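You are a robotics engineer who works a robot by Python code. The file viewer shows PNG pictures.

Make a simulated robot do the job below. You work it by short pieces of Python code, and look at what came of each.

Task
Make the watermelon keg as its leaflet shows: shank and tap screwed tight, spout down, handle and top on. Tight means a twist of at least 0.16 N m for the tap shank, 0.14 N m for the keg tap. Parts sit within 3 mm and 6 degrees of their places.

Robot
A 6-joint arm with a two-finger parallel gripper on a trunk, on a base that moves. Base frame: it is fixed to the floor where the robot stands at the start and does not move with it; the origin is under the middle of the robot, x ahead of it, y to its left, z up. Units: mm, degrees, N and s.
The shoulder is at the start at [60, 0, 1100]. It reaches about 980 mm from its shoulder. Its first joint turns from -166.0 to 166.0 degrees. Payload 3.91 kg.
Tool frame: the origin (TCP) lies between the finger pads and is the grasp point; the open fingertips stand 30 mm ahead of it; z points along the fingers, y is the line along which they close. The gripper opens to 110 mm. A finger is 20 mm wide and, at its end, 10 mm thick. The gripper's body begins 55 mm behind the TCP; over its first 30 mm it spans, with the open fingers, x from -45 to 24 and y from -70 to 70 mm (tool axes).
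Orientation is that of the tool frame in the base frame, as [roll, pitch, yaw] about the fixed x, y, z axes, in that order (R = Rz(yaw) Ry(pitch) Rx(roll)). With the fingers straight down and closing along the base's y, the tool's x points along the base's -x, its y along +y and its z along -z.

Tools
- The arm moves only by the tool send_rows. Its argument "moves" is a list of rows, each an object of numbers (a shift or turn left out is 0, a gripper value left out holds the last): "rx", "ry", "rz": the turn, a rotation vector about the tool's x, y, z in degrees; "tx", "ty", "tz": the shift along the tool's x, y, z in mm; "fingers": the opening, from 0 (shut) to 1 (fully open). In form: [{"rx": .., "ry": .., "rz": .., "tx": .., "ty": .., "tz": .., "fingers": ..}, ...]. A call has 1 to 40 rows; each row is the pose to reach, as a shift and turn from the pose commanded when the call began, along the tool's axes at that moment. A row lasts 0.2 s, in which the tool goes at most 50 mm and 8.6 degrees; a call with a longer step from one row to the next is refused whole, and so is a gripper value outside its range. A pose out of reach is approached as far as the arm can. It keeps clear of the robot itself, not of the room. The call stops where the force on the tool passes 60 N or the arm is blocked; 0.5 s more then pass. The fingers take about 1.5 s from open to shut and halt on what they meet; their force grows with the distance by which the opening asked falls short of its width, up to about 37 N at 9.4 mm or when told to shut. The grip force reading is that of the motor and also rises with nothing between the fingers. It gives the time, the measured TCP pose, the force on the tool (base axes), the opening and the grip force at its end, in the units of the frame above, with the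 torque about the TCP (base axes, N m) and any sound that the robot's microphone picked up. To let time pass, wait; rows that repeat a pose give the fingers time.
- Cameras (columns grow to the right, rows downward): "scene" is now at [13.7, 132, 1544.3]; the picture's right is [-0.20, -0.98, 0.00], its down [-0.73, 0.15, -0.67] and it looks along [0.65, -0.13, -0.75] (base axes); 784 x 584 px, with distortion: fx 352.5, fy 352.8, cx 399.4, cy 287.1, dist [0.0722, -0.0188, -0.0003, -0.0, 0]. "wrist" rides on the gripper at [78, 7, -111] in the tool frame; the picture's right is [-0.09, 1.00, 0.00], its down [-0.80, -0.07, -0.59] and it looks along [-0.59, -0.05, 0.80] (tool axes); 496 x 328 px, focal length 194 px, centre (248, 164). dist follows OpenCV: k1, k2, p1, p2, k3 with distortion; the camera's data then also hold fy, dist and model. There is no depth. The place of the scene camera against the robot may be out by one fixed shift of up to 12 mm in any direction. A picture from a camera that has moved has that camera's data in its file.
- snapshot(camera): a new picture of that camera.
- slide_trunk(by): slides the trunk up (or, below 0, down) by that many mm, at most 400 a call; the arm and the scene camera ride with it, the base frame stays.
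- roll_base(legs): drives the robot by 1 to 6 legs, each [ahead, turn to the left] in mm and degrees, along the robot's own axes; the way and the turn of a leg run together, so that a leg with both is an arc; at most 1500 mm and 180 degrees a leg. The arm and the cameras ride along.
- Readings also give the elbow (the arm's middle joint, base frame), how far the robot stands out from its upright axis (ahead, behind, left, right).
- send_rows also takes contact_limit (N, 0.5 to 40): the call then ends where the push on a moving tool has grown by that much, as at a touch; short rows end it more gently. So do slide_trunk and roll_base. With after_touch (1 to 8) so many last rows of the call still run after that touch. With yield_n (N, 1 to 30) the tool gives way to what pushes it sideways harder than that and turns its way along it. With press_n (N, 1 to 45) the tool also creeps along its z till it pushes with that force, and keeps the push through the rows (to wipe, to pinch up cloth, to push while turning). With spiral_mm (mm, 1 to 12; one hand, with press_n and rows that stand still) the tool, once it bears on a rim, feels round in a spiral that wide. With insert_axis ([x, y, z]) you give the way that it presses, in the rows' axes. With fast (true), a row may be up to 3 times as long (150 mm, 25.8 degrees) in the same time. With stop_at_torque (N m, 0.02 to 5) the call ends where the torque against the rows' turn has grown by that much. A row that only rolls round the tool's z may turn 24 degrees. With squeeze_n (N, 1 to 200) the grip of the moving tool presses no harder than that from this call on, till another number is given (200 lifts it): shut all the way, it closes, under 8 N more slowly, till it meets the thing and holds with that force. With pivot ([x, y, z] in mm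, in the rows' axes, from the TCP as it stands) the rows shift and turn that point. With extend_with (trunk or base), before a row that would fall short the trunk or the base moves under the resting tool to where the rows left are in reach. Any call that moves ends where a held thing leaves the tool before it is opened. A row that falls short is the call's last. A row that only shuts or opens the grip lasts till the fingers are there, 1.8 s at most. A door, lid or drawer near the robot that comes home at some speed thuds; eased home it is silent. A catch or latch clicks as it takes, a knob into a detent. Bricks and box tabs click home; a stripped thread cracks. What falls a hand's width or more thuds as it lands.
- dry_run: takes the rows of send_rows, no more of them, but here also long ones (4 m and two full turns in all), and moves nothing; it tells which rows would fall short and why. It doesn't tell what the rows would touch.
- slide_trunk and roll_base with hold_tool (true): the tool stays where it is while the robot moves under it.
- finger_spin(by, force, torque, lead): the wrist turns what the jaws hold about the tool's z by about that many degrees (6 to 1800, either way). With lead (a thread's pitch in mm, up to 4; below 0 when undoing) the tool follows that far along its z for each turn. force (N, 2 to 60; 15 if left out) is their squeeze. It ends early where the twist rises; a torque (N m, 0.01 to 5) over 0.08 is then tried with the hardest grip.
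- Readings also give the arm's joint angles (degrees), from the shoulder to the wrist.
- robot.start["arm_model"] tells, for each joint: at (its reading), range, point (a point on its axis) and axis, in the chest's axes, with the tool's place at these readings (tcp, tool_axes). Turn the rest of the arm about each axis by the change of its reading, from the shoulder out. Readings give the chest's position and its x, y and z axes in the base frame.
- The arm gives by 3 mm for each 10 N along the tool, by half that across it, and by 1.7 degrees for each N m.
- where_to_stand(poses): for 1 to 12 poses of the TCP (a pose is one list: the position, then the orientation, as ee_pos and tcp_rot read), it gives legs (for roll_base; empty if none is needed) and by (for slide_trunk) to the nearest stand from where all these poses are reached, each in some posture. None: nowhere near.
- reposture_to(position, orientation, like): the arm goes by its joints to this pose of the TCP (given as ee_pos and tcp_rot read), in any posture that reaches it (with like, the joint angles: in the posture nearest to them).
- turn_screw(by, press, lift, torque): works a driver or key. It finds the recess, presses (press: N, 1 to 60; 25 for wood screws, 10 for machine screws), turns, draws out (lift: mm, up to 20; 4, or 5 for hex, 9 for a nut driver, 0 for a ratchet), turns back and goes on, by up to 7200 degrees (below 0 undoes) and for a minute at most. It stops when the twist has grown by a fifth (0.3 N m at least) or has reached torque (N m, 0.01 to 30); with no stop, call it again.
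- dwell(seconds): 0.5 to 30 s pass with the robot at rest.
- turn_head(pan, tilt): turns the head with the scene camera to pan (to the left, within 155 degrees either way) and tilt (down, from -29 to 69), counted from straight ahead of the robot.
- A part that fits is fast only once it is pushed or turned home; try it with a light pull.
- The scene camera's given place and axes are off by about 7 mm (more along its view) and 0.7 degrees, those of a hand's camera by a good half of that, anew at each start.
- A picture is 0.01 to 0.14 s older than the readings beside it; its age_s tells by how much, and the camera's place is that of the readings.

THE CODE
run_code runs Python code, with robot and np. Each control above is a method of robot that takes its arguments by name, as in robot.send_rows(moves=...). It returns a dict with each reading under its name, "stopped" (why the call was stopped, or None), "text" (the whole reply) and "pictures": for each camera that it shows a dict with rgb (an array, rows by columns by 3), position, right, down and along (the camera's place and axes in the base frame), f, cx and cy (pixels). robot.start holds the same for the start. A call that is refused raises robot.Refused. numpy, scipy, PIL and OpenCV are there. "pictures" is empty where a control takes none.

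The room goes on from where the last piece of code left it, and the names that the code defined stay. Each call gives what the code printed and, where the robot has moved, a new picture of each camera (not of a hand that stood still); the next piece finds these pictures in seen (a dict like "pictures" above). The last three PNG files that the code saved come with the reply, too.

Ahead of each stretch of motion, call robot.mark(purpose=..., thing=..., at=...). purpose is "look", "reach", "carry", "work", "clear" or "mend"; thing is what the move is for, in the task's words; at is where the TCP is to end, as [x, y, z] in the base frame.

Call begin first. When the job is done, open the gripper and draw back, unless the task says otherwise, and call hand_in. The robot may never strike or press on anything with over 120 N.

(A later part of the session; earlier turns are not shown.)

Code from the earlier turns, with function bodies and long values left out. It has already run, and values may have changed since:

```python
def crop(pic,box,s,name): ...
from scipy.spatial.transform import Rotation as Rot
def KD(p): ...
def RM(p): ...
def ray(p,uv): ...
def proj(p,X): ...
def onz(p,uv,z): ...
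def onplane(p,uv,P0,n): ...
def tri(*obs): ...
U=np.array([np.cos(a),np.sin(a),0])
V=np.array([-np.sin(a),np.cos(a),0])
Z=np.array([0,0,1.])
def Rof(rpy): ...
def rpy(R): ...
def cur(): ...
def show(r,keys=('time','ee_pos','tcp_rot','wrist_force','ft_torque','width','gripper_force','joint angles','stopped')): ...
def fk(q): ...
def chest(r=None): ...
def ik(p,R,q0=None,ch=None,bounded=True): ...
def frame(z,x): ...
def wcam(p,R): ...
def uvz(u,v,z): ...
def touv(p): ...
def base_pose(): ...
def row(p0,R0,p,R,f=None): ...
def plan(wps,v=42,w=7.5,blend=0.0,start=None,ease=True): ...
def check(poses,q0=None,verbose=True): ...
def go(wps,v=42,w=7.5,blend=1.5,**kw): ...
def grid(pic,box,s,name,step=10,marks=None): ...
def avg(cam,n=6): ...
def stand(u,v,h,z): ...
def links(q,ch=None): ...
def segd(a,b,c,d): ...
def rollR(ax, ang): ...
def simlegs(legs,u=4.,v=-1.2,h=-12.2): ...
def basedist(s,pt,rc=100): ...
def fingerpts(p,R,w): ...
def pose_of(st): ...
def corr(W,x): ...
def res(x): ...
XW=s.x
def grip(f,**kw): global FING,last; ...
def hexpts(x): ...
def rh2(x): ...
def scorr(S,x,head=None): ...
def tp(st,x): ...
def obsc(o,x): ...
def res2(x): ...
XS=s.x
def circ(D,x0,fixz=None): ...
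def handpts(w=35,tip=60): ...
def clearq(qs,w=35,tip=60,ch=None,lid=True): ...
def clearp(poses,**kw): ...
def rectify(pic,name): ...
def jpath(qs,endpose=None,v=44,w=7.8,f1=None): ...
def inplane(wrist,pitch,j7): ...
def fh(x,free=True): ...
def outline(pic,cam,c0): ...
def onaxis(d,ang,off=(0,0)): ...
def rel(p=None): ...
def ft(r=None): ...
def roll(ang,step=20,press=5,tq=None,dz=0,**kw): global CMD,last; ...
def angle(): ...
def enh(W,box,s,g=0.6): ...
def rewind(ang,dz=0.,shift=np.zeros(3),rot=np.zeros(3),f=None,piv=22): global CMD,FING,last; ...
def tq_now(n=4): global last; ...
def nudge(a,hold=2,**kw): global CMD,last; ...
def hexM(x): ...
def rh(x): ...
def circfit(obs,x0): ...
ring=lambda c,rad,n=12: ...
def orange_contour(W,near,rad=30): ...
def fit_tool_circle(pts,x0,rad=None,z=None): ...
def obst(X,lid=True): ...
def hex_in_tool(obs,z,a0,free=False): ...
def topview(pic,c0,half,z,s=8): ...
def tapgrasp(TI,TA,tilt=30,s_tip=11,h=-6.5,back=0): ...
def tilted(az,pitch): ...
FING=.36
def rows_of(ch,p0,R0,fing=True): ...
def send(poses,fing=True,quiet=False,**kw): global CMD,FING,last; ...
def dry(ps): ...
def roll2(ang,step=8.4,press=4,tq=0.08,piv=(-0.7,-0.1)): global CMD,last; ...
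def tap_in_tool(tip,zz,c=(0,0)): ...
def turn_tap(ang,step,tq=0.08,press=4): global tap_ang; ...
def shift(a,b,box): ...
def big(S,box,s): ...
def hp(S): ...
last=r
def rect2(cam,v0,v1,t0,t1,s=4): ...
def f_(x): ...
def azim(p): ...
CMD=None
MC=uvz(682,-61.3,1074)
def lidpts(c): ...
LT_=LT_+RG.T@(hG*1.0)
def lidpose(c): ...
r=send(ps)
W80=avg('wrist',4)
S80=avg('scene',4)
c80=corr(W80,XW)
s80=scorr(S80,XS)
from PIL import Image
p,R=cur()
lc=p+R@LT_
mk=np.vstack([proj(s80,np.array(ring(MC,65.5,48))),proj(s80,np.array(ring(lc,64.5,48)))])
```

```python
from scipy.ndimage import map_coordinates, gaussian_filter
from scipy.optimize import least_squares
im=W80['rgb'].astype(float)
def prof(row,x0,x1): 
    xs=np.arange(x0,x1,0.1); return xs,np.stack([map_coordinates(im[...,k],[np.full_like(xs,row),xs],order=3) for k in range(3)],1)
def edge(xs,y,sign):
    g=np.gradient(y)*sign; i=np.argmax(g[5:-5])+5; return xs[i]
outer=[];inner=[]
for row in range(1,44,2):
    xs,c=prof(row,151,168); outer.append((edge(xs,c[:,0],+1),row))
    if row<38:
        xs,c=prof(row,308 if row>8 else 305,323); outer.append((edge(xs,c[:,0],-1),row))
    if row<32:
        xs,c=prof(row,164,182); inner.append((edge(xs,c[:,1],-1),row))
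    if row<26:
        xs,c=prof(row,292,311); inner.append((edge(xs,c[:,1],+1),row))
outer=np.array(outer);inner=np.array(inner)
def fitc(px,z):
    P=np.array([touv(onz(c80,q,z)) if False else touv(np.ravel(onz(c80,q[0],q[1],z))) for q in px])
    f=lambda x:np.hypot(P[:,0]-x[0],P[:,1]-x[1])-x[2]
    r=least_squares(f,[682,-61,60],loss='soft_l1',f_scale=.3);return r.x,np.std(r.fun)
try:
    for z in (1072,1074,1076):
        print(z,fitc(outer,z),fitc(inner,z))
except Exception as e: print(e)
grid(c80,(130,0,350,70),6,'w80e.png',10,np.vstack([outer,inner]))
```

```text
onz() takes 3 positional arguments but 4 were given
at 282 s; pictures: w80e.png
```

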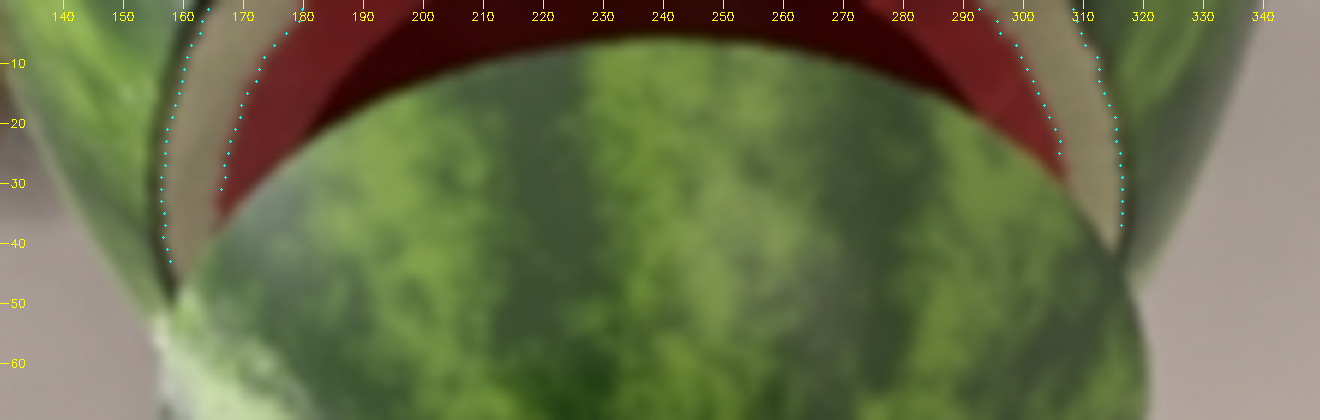

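```python
def fitc(px,z,pic=None):
    P=np.array([touv(onz(pic or c80,q,z)) for q in px])
    f=lambda x:np.hypot(P[:,0]-x[0],P[:,1]-x[1])-x[2]
    r=least_squares(f,[682,-61,60],loss='soft_l1',f_scale=.3);return r.x.round(2),np.std(r.fun).round(2)
np.set_printoptions(precision=2,suppress=True)
for z in (1072,1074,1076):
    print(z,fitc(outer,z),fitc(inner,z))
# lid near edge
lid=[]
for col in range(170,306,5):
    ys=np.arange(2,40,.1); g=map_coordinates(im[...,1],[ys,np.full_like(ys,col)],order=3); r_=map_coordinates(im[...,0],[ys,np.full_like(ys,col)],order=3)
    y0=proj(c80,np.array(ring(lc,64.5,720))); y0=y0[y0[:,1]<60]; yy=y0[np.argmin(abs(y0[:,0]-col)),1]
    m=abs(ys-(yy-1))<4
    lid.append((col,ys[m][np.argmax(np.gradient(g)[m])]))
for row in range(52,76,3):
    xs,c=prof(row,315,328); lid.append((edge(xs,c[:,2],+1),row))
for row in range(66,78,3):
    xs,c=prof(row,151,162); lid.append((edge(xs,c[:,2],-1),row))
lid=np.array(lid)
for z in (1104,1106.8,1109): print('lid',z,fitc(lid,z))
print(touv(c80['position']))
grid(c80,(130,0,350,100),6,'w80e.png',10,np.vstack([outer,inner,lid]))
```

```text
1072 (array([686.53, -59.56,  66.34]), np.float64(0.22)) (array([685.86, -59.79,  59.3 ]), np.float64(0.19))
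1074 (array([684.4 , -59.88,  65.36]), np.float64(0.21)) (array([683.74, -60.1 ,  58.42]), np.float64(0.18))
1076 (array([682.27, -60.2 ,  64.38]), np.float64(0.21)) (array([681.63, -60.41,  57.55]), np.float64(0.18))
lid 1104 (array([683.06, -59.99,  64.  ]), np.float64(0.27))
lid 1106.8 (array([679.25, -60.56,  62.27]), np.float64(0.27))
lid 1109 (array([676.27, -61.  ,  60.91]), np.float64(0.26))
[ 542.73  -80.96 1207.23]
at 282 s; pictures: w80e.png
```

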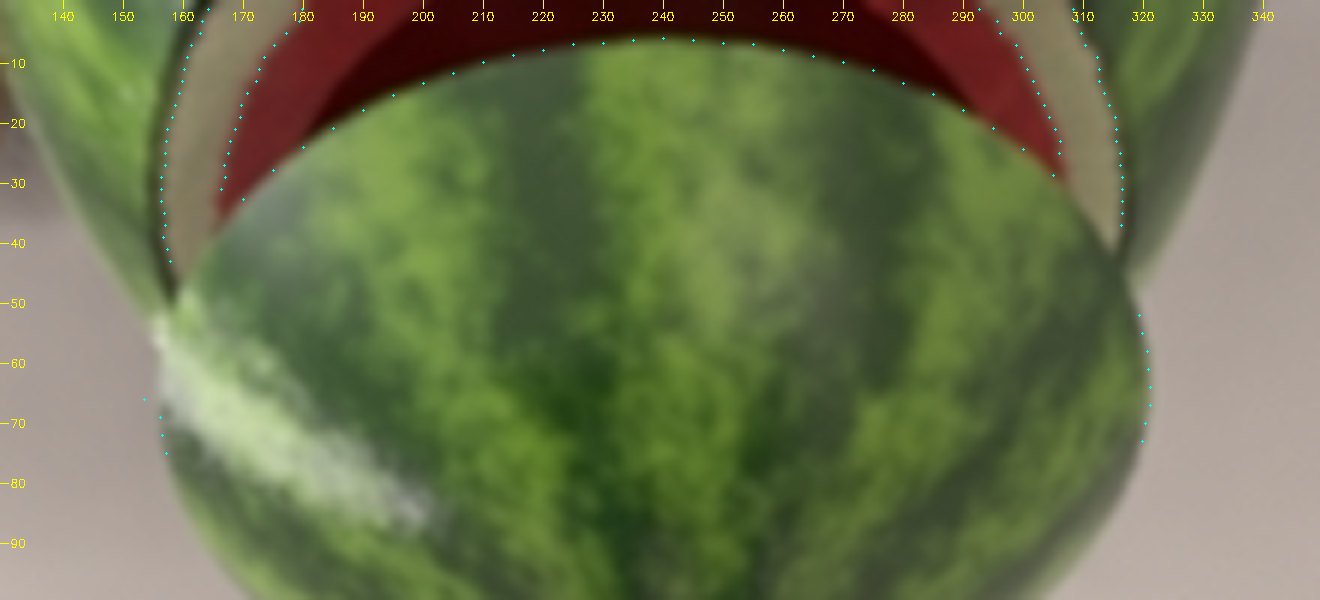

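```python
np.set_printoptions(precision=1,suppress=True)
p0,R0=base_pose()
d=U*0.5+V*0.7
tgt=p0+d-Z*36
robot.mark(purpose='carry',thing='top',at=[float(x) for x in tgt])
ps=[(p0+d*min(1,k/3)-Z*z,R0,0.0) for k,z in enumerate([3,8,13,17,20,22.5,25,27,29,31,33,34.5,36],1)]
r=send(ps,contact_limit=3)
p,R=cur(); print(touv(p+R@LT_)); print(r['text'][:600])
W81=avg('wrist',3); S81=avg('scene',3); s81=scorr(S81,XS)
grid(s81,(285,160,385,310),8,'s81g.png',10)
grid(W81,(100,0,380,180),5,'w81g.png',10)
```

```text
Traceback (most recent call last):
  File "code114", line 7, in <module>
    r=send(ps,contact_limit=3)
  File "code69", line 16, in send
    r=robot.send_rows(moves=rows_of(ch,p0,R0,fing),**kw);last=r
                            ~~~~~~~^^^^^^^^^^^^^^^
  File "code69", line 5, in rows_of
    d=row(p0,R0,p,R,(f if fing and abs(f-FING)>1e-6 else None));rv=np.array([d['rx'],d['ry'],d['rz']]);n=np.linalg.norm(rv)
TypeError: 'int' object is not callable
at 282 s; pictures: none, as the robot has not moved
```

```python
def row(p0,R0,p,R,f=None):
    t=R0.T@(np.array(p)-np.array(p0)); rv=np.degrees(Rot.from_matrix(R0.T@R).as_rotvec())
    o=dict(rx=float(rv[0]),ry=float(rv[1]),rz=float(rv[2]),tx=float(t[0]),ty=float(t[1]),tz=float(t[2]))
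    if f is not None: o['fingers']=float(f)
    return o
rr_=rows_of(ps,p0,R0,True)
for q in rr_[::3]: print({k:round(v,2) for k,v in q.items()}, R0@np.array([q['tx'],q['ty'],q['tz']]))
print(robot.dry_run(moves=rr_)['text'][:300])
```

```text
{'rx': 0.0, 'ry': 0.0, 'rz': 0.0, 'tx': 1.75, 'ty': 0.2, 'tz': 2.44} [ 0.1  0.3 -3. ]
{'rx': 0.0, 'ry': 0.0, 'rz': 0.0, 'tx': 10.36, 'ty': 0.6, 'tz': 13.49} [  0.3   0.8 -17. ]
{'rx': 0.0, 'ry': 0.0, 'rz': 0.0, 'tx': 15.48, 'ty': 0.61, 'tz': 19.64} [  0.3   0.8 -25. ]
{'rx': 0.0, 'ry': 0.0, 'rz': 0.0, 'tx': 19.31, 'ty': 0.61, 'tz': 24.26} [  0.3   0.8 -31. ]
{'rx': 0.0, 'ry': 0.0, 'rz': 0.0, 'tx': 22.5, 'ty': 0.62, 'tz': 28.11} [  0.3   0.8 -36. ]
every row is in reach
at 282 s; pictures: scene, wrist
```

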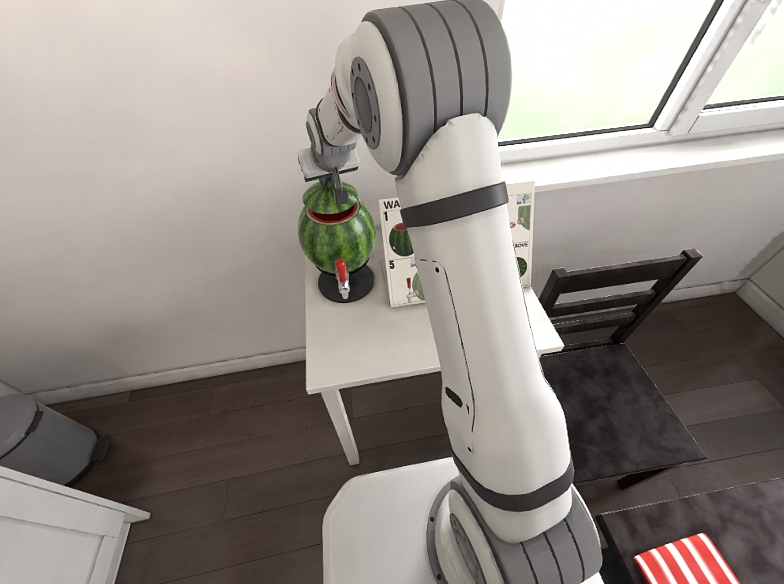

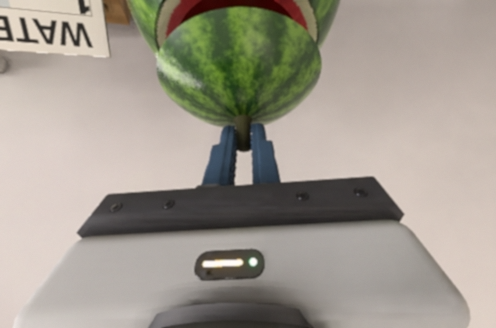

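```python
robot.mark(purpose='carry',thing='top',at=[float(x) for x in tgt])
r=send(ps,contact_limit=3)
p,R=cur(); print(touv(p+R@LT_)); print(r['text'][:700])
W81=avg('wrist',3); S81=avg('scene',3); s81=scorr(S81,XS)
grid(s81,(285,160,385,310),8,'s81g.png',10)
grid(W81,(100,0,380,180),5,'w81g.png',10)
```

```text
{'time': 284.6, 'ee_pos': [666.6, 79.9, 1139.4], 'tcp_rot': [-179.6, 39.6, -155.0], 'wrist_force': [-1.1, -0.9, -1.5], 'ft_torque': [-0.03, 0.0, 0.02], 'width': 11.8, 'gripper_force': 24.2, 'joint angles': [-13.4, 33.5, 0.0, 93.9, -2.0, 12.9, 2.0], 'stopped': "stopped in row 13: the force on the tool changed by as much as was asked; the commanded pose now lies on the row's line, as far along as the tool got"}
[ 680.3  -60.5 1075.9]
time: 284.6
ee_pos: [666.6, 79.9, 1139.4]
tcp_rot: [-179.6, 39.6, -155.0]
wrist_force: [-1.1, -0.9, -1.5]
ft_torque: [-0.03, 0.0, 0.02]
width: 11.8
gripper_force: 24.2
joint angles: [-13.4, 33.5, 0.0, 93.9, -2.0, 12.9, 2.0]
elbow: [263.2, -109.2, 1491.4]
joints allow a turn about the tool's z of: [170.0, -170.0]
trunk travel left (down, up): [-605.0, 5.0]
robot x, y, heading: [-24.6, -227.4, 11.9]
stands out: [771.0, 260.0, 263.0, 263.0]
chest position: [-27.1, -227.3, 1180.3]
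chest axes: [[0.9793, 0.2026, -0.0002], [-0.2026, 0.9793, 0.0], [0.0002, 0.0001, 1.0]]
head pan, tilt: [-10.0, 49.9]
stopped in row 13: the force on the tool changed by as much as was asked; the commanded pose now lies
at 285 s; pictures: scene, wrist, s81g.png, w81g.png
```

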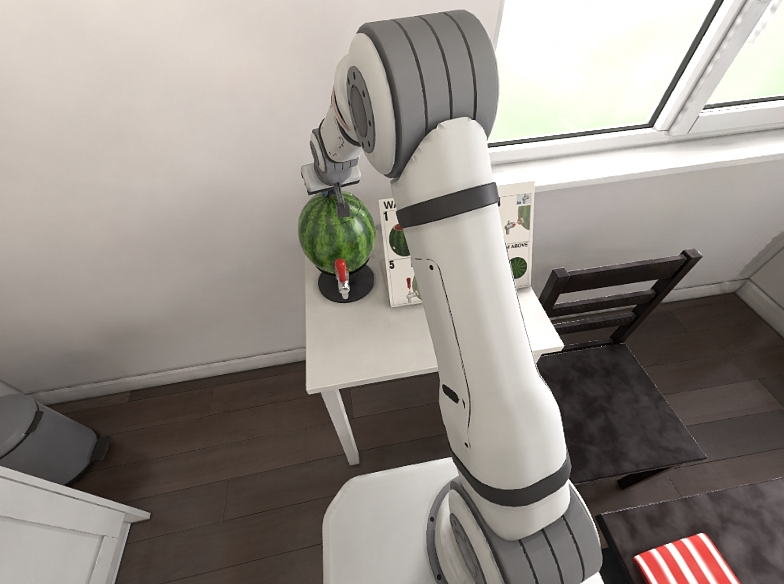

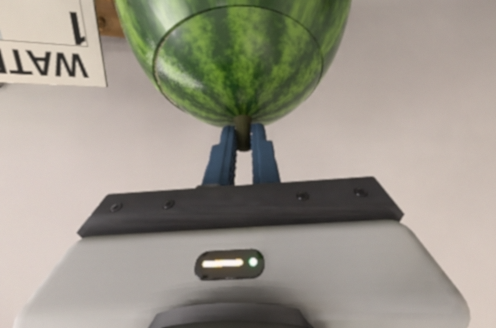

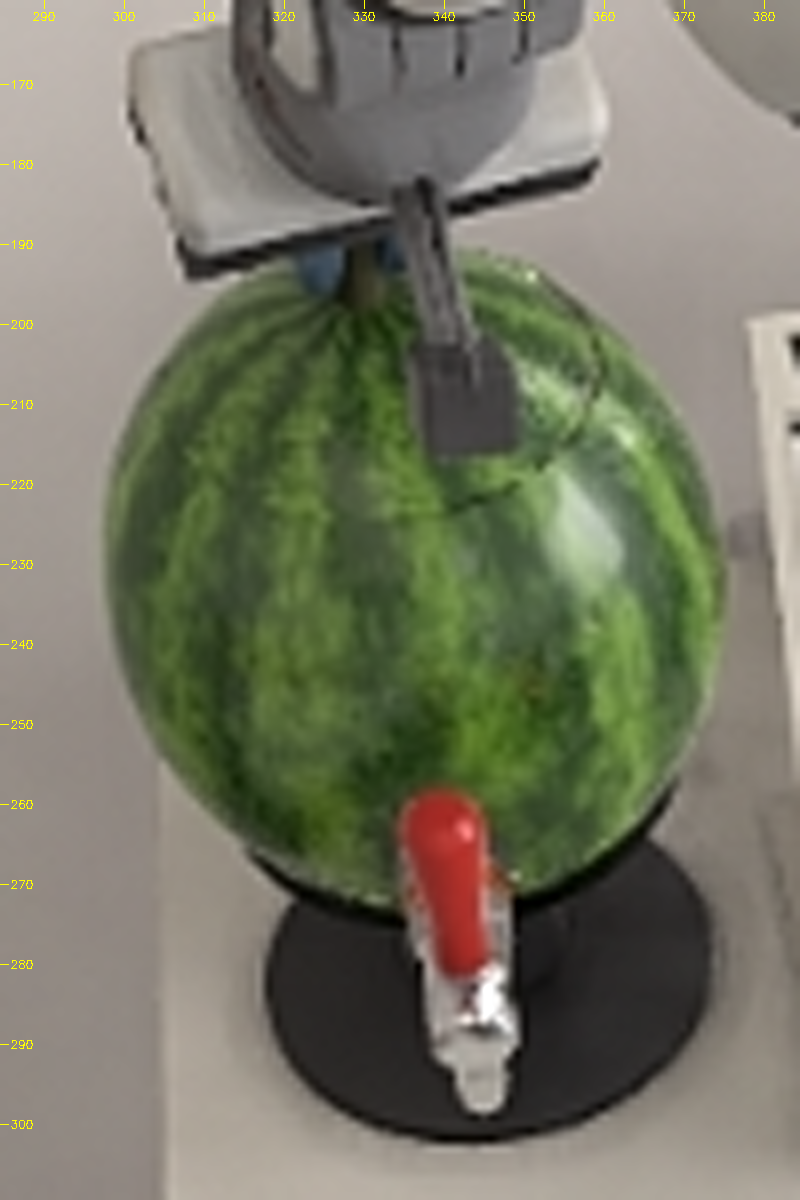

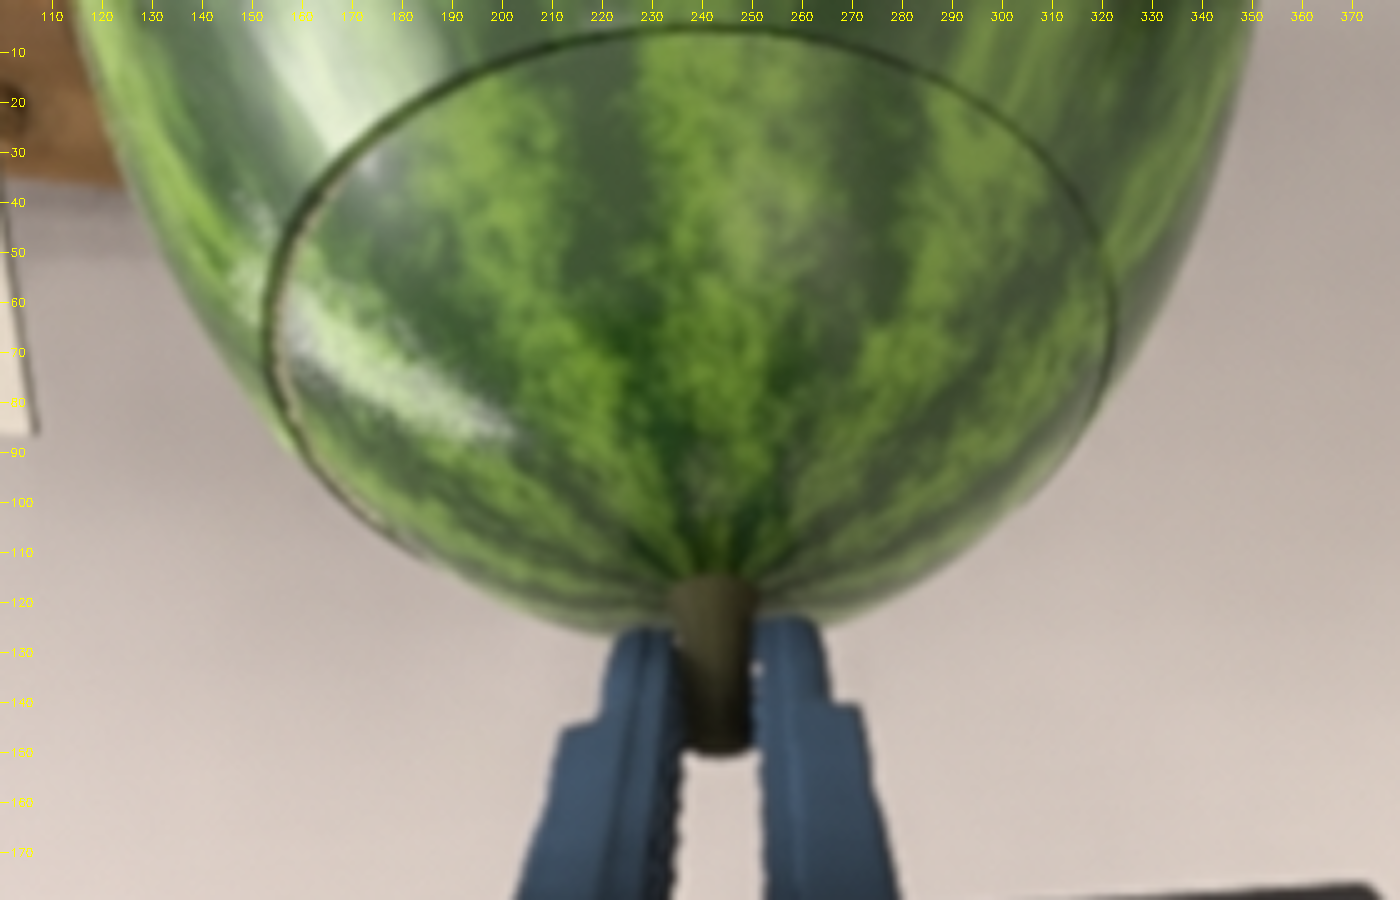

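```python
CMD=None
p0,R0=cur()
back=p0-R0[:,2]*120+Z*30
print(touv(back))
robot.mark(purpose='clear',thing='top',at=[float(x) for x in back])
ps_=plan([(p0-R0[:,2]*40+Z*6,R0,0.33),(back,R0,0.33)],v=32,blend=1.0)
print(robot.dry_run(moves=rows_of(ps_,p0,R0,False))['text'][:200])
grip(0.33)
if abs(last['width']-36)<6:
    r=go([(p0-R0[:,2]*40+Z*6,R0),(back,R0)],v=32,blend=1.0)
    print(r['text'][-300:])
W82=avg('wrist',4); S82=avg('scene',4); s82=scorr(S82,XS); c82=corr(W82,XW)
grid(s82,(285,160,385,310),8,'s82g.png',10)
grid(W82,(120,0,360,170),5,'w82g.png',10)
```

```text
[ 593.7  -78.9 1261.9]
every row is in reach
{'time': 285.4, 'ee_pos': [668.1, 80.6, 1138.4], 'tcp_rot': [-179.6, 39.6, -155.0], 'wrist_force': [-0.5, 0.1, 0.9], 'ft_torque': [0.02, 0.02, 0.0], 'width': 35.8, 'gripper_force': 0.0, 'joint angles': [-13.4, 33.7, 0.0, 93.6, -1.9, 13.0, 1.8], 'stopped': None}
{'time': 286.9, 'ee_pos': [596.5, 47.5, 1263.0], 'tcp_rot': [-179.6, 39.6, -155.0], 'wrist_force': [-0.4, -0.9, 0.6], 'ft_torque': [-0.03, 0.0, -0.03], 'width': 35.8, 'gripper_force': 0.0, 'joint angles': [-13.4, 15.7, 0.0, 101.3, -1.2, 23.2, 1.2], 'stopped': None}
f: [170.0, -170.0]
trunk travel left (down, up): [-605.0, 5.0]
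robot x, y, heading: [-24.6, -227.4, 11.9]
stands out: [697.0, 260.0, 263.0, 263.0]
chest position: [-27.5, -227.4, 1180.3]
chest axes: [[0.9793, 0.2026, 0.0002], [-0.2026, 0.9793, 0.0], [-0.0002, 0.0, 1.0]]
head pan, tilt: [-10.0, 49.9]
at 287 s; pictures: scene, wrist, s82g.png, w82g.png
```

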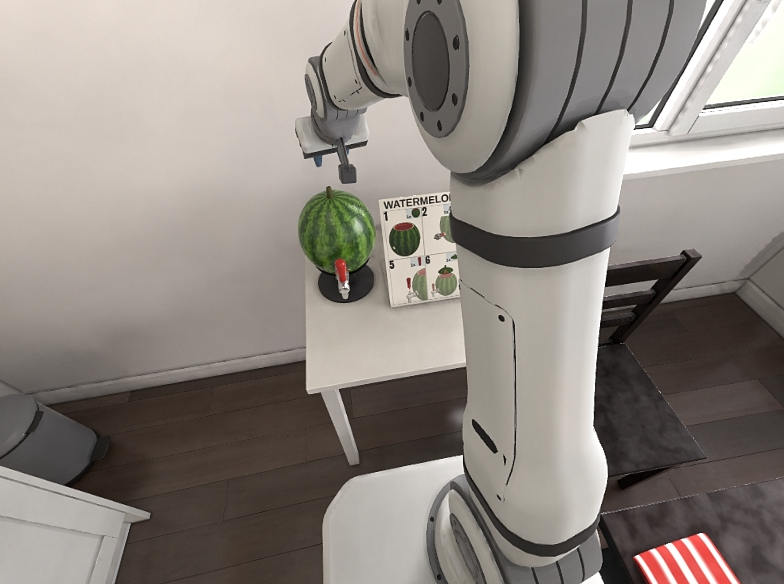

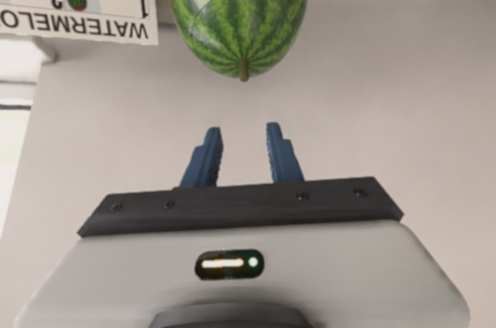

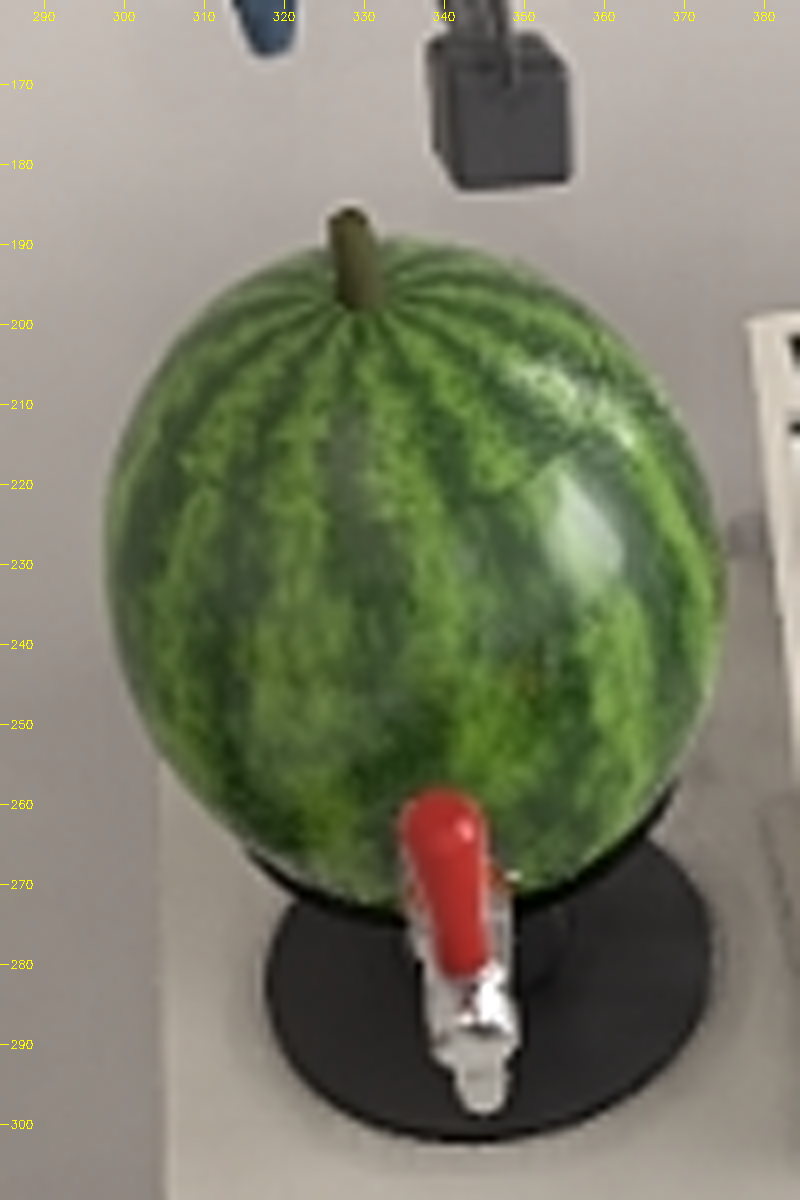

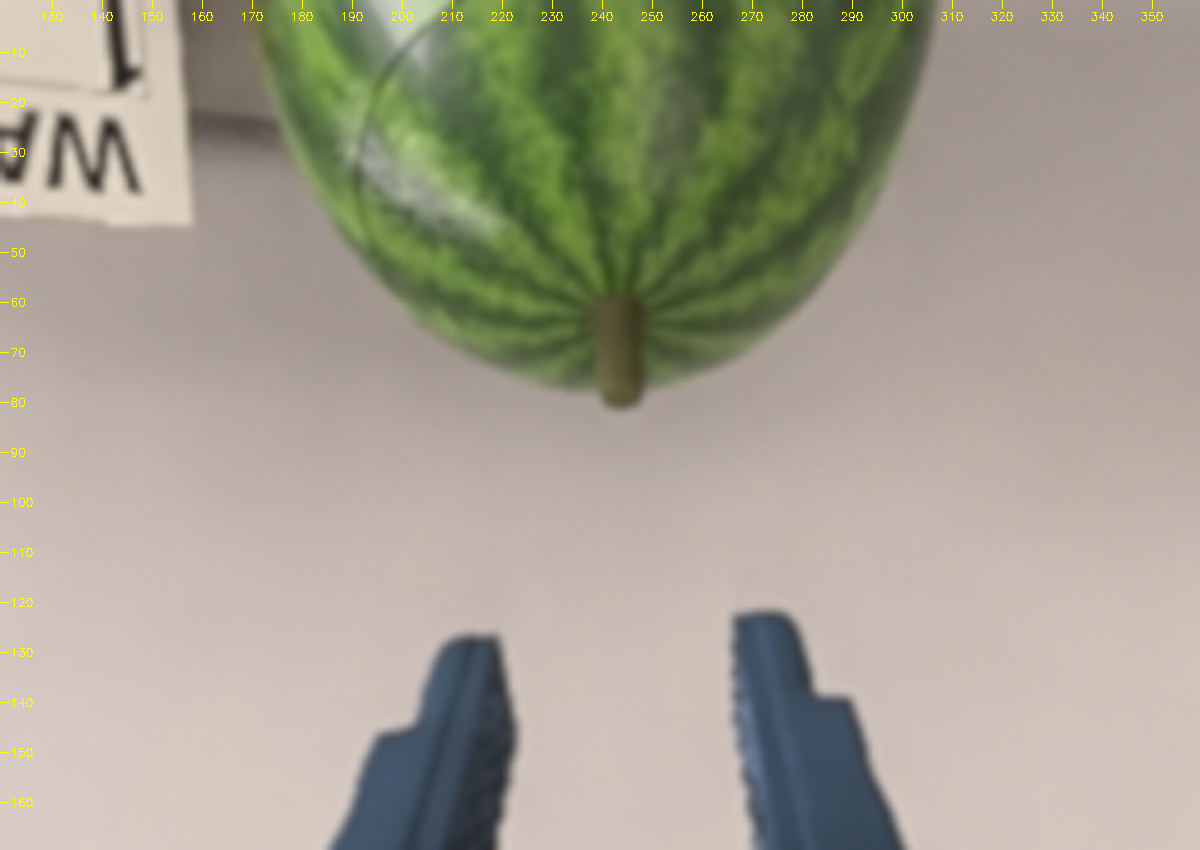

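```python
for nm,box in dict(handle=(330,255,352,300),stand=(316,275,376,304),melon=(300,230,372,256)).items():
    try: print(nm,shift(S80,S82,box))
    except Exception as e: print(nm,e)
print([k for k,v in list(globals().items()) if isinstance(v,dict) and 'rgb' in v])
import glob,os
print(sorted(glob.glob('*.png'),key=os.path.getmtime)[:40])
st=robot.start['pictures']['scene']
Image.fromarray(st['rgb']).resize((1568,1168),Image.LANCZOS).save('start2.png')
```

```text
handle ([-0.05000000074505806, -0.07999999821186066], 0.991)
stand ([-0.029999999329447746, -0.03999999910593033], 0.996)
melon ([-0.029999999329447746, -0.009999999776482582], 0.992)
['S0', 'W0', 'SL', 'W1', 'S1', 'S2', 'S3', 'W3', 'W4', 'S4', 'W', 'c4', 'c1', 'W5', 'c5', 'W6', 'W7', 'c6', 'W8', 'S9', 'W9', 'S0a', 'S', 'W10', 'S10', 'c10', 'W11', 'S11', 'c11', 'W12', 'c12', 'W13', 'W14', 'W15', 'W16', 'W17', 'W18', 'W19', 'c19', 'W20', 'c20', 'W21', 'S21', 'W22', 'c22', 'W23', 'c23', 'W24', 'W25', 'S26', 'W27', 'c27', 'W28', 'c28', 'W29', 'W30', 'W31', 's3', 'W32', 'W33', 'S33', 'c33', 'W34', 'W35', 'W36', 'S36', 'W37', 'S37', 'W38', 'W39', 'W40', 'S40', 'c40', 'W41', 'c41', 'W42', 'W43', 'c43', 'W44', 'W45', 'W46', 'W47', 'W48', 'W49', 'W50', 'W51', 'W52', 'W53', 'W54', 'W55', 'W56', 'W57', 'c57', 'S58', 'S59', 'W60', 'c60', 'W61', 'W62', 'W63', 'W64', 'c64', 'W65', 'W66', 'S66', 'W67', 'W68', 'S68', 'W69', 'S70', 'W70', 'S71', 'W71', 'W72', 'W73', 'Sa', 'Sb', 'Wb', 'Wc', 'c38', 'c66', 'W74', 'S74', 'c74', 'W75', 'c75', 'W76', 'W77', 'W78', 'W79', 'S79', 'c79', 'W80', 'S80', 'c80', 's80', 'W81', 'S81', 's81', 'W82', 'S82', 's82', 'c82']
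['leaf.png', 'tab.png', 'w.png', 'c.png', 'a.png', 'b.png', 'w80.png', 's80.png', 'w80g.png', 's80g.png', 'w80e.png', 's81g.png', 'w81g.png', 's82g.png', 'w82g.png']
at 287 s; pictures: start2.png
```

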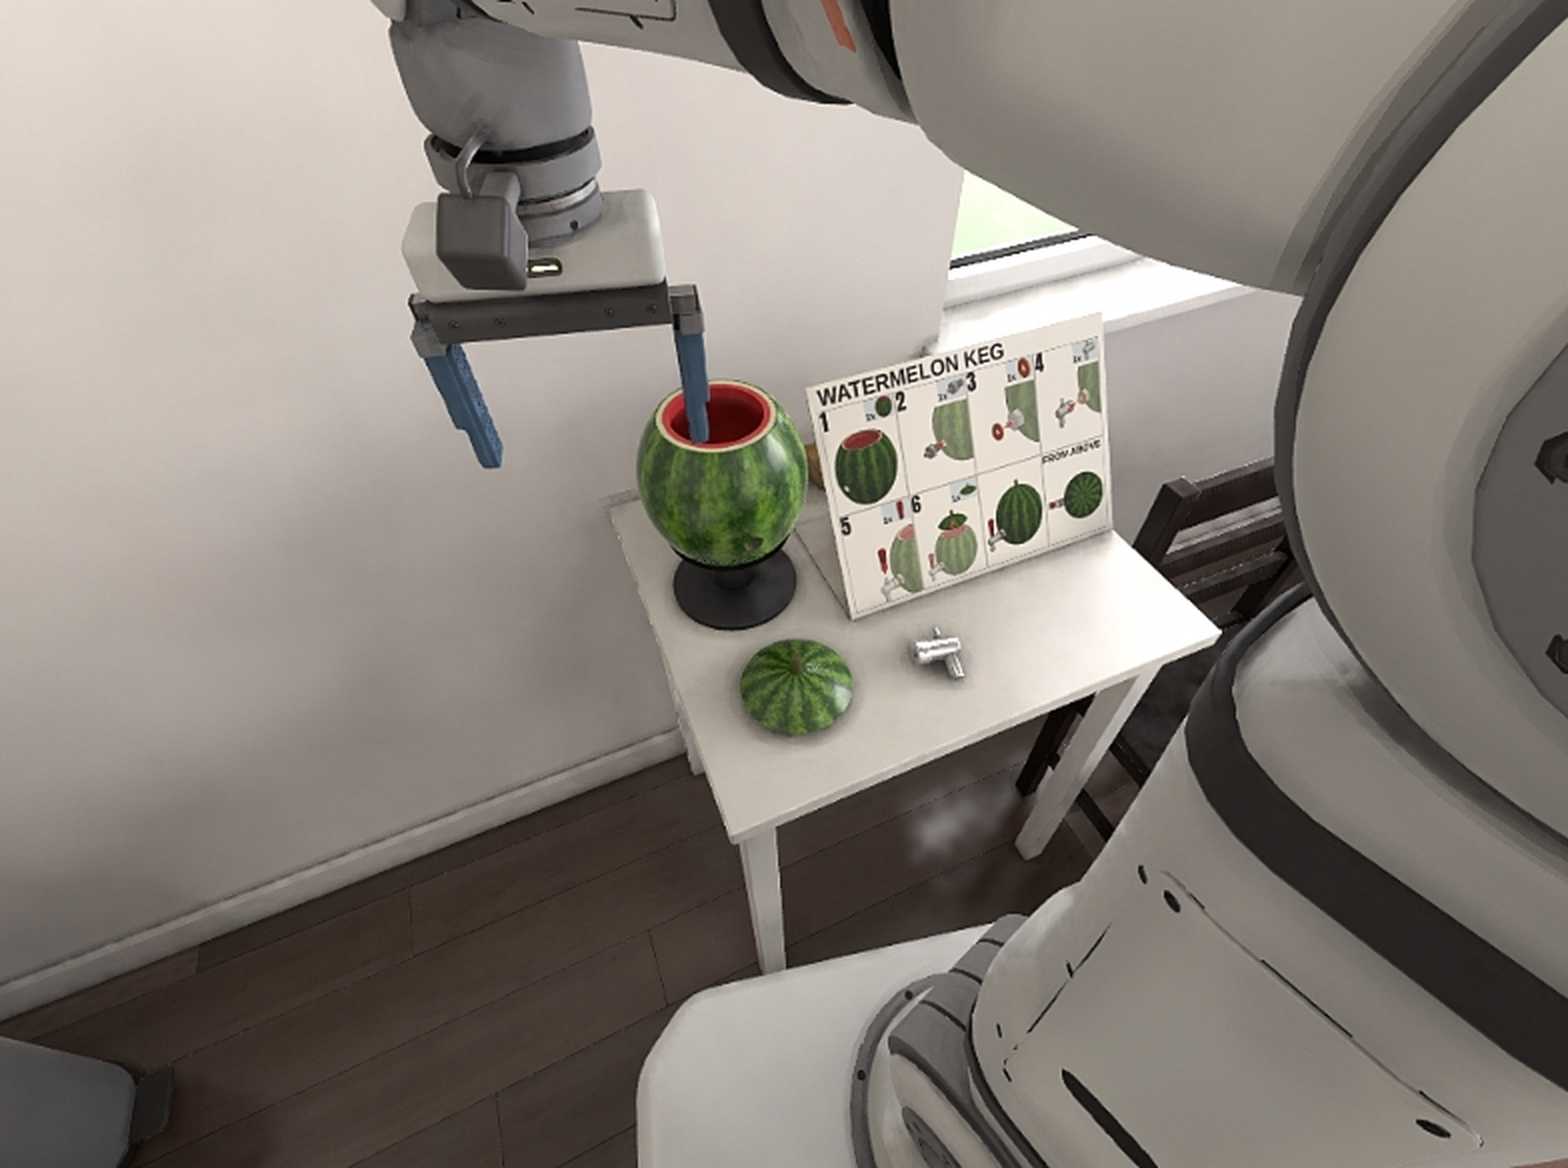

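Request:
hand_in()

```text
Handed in.
```

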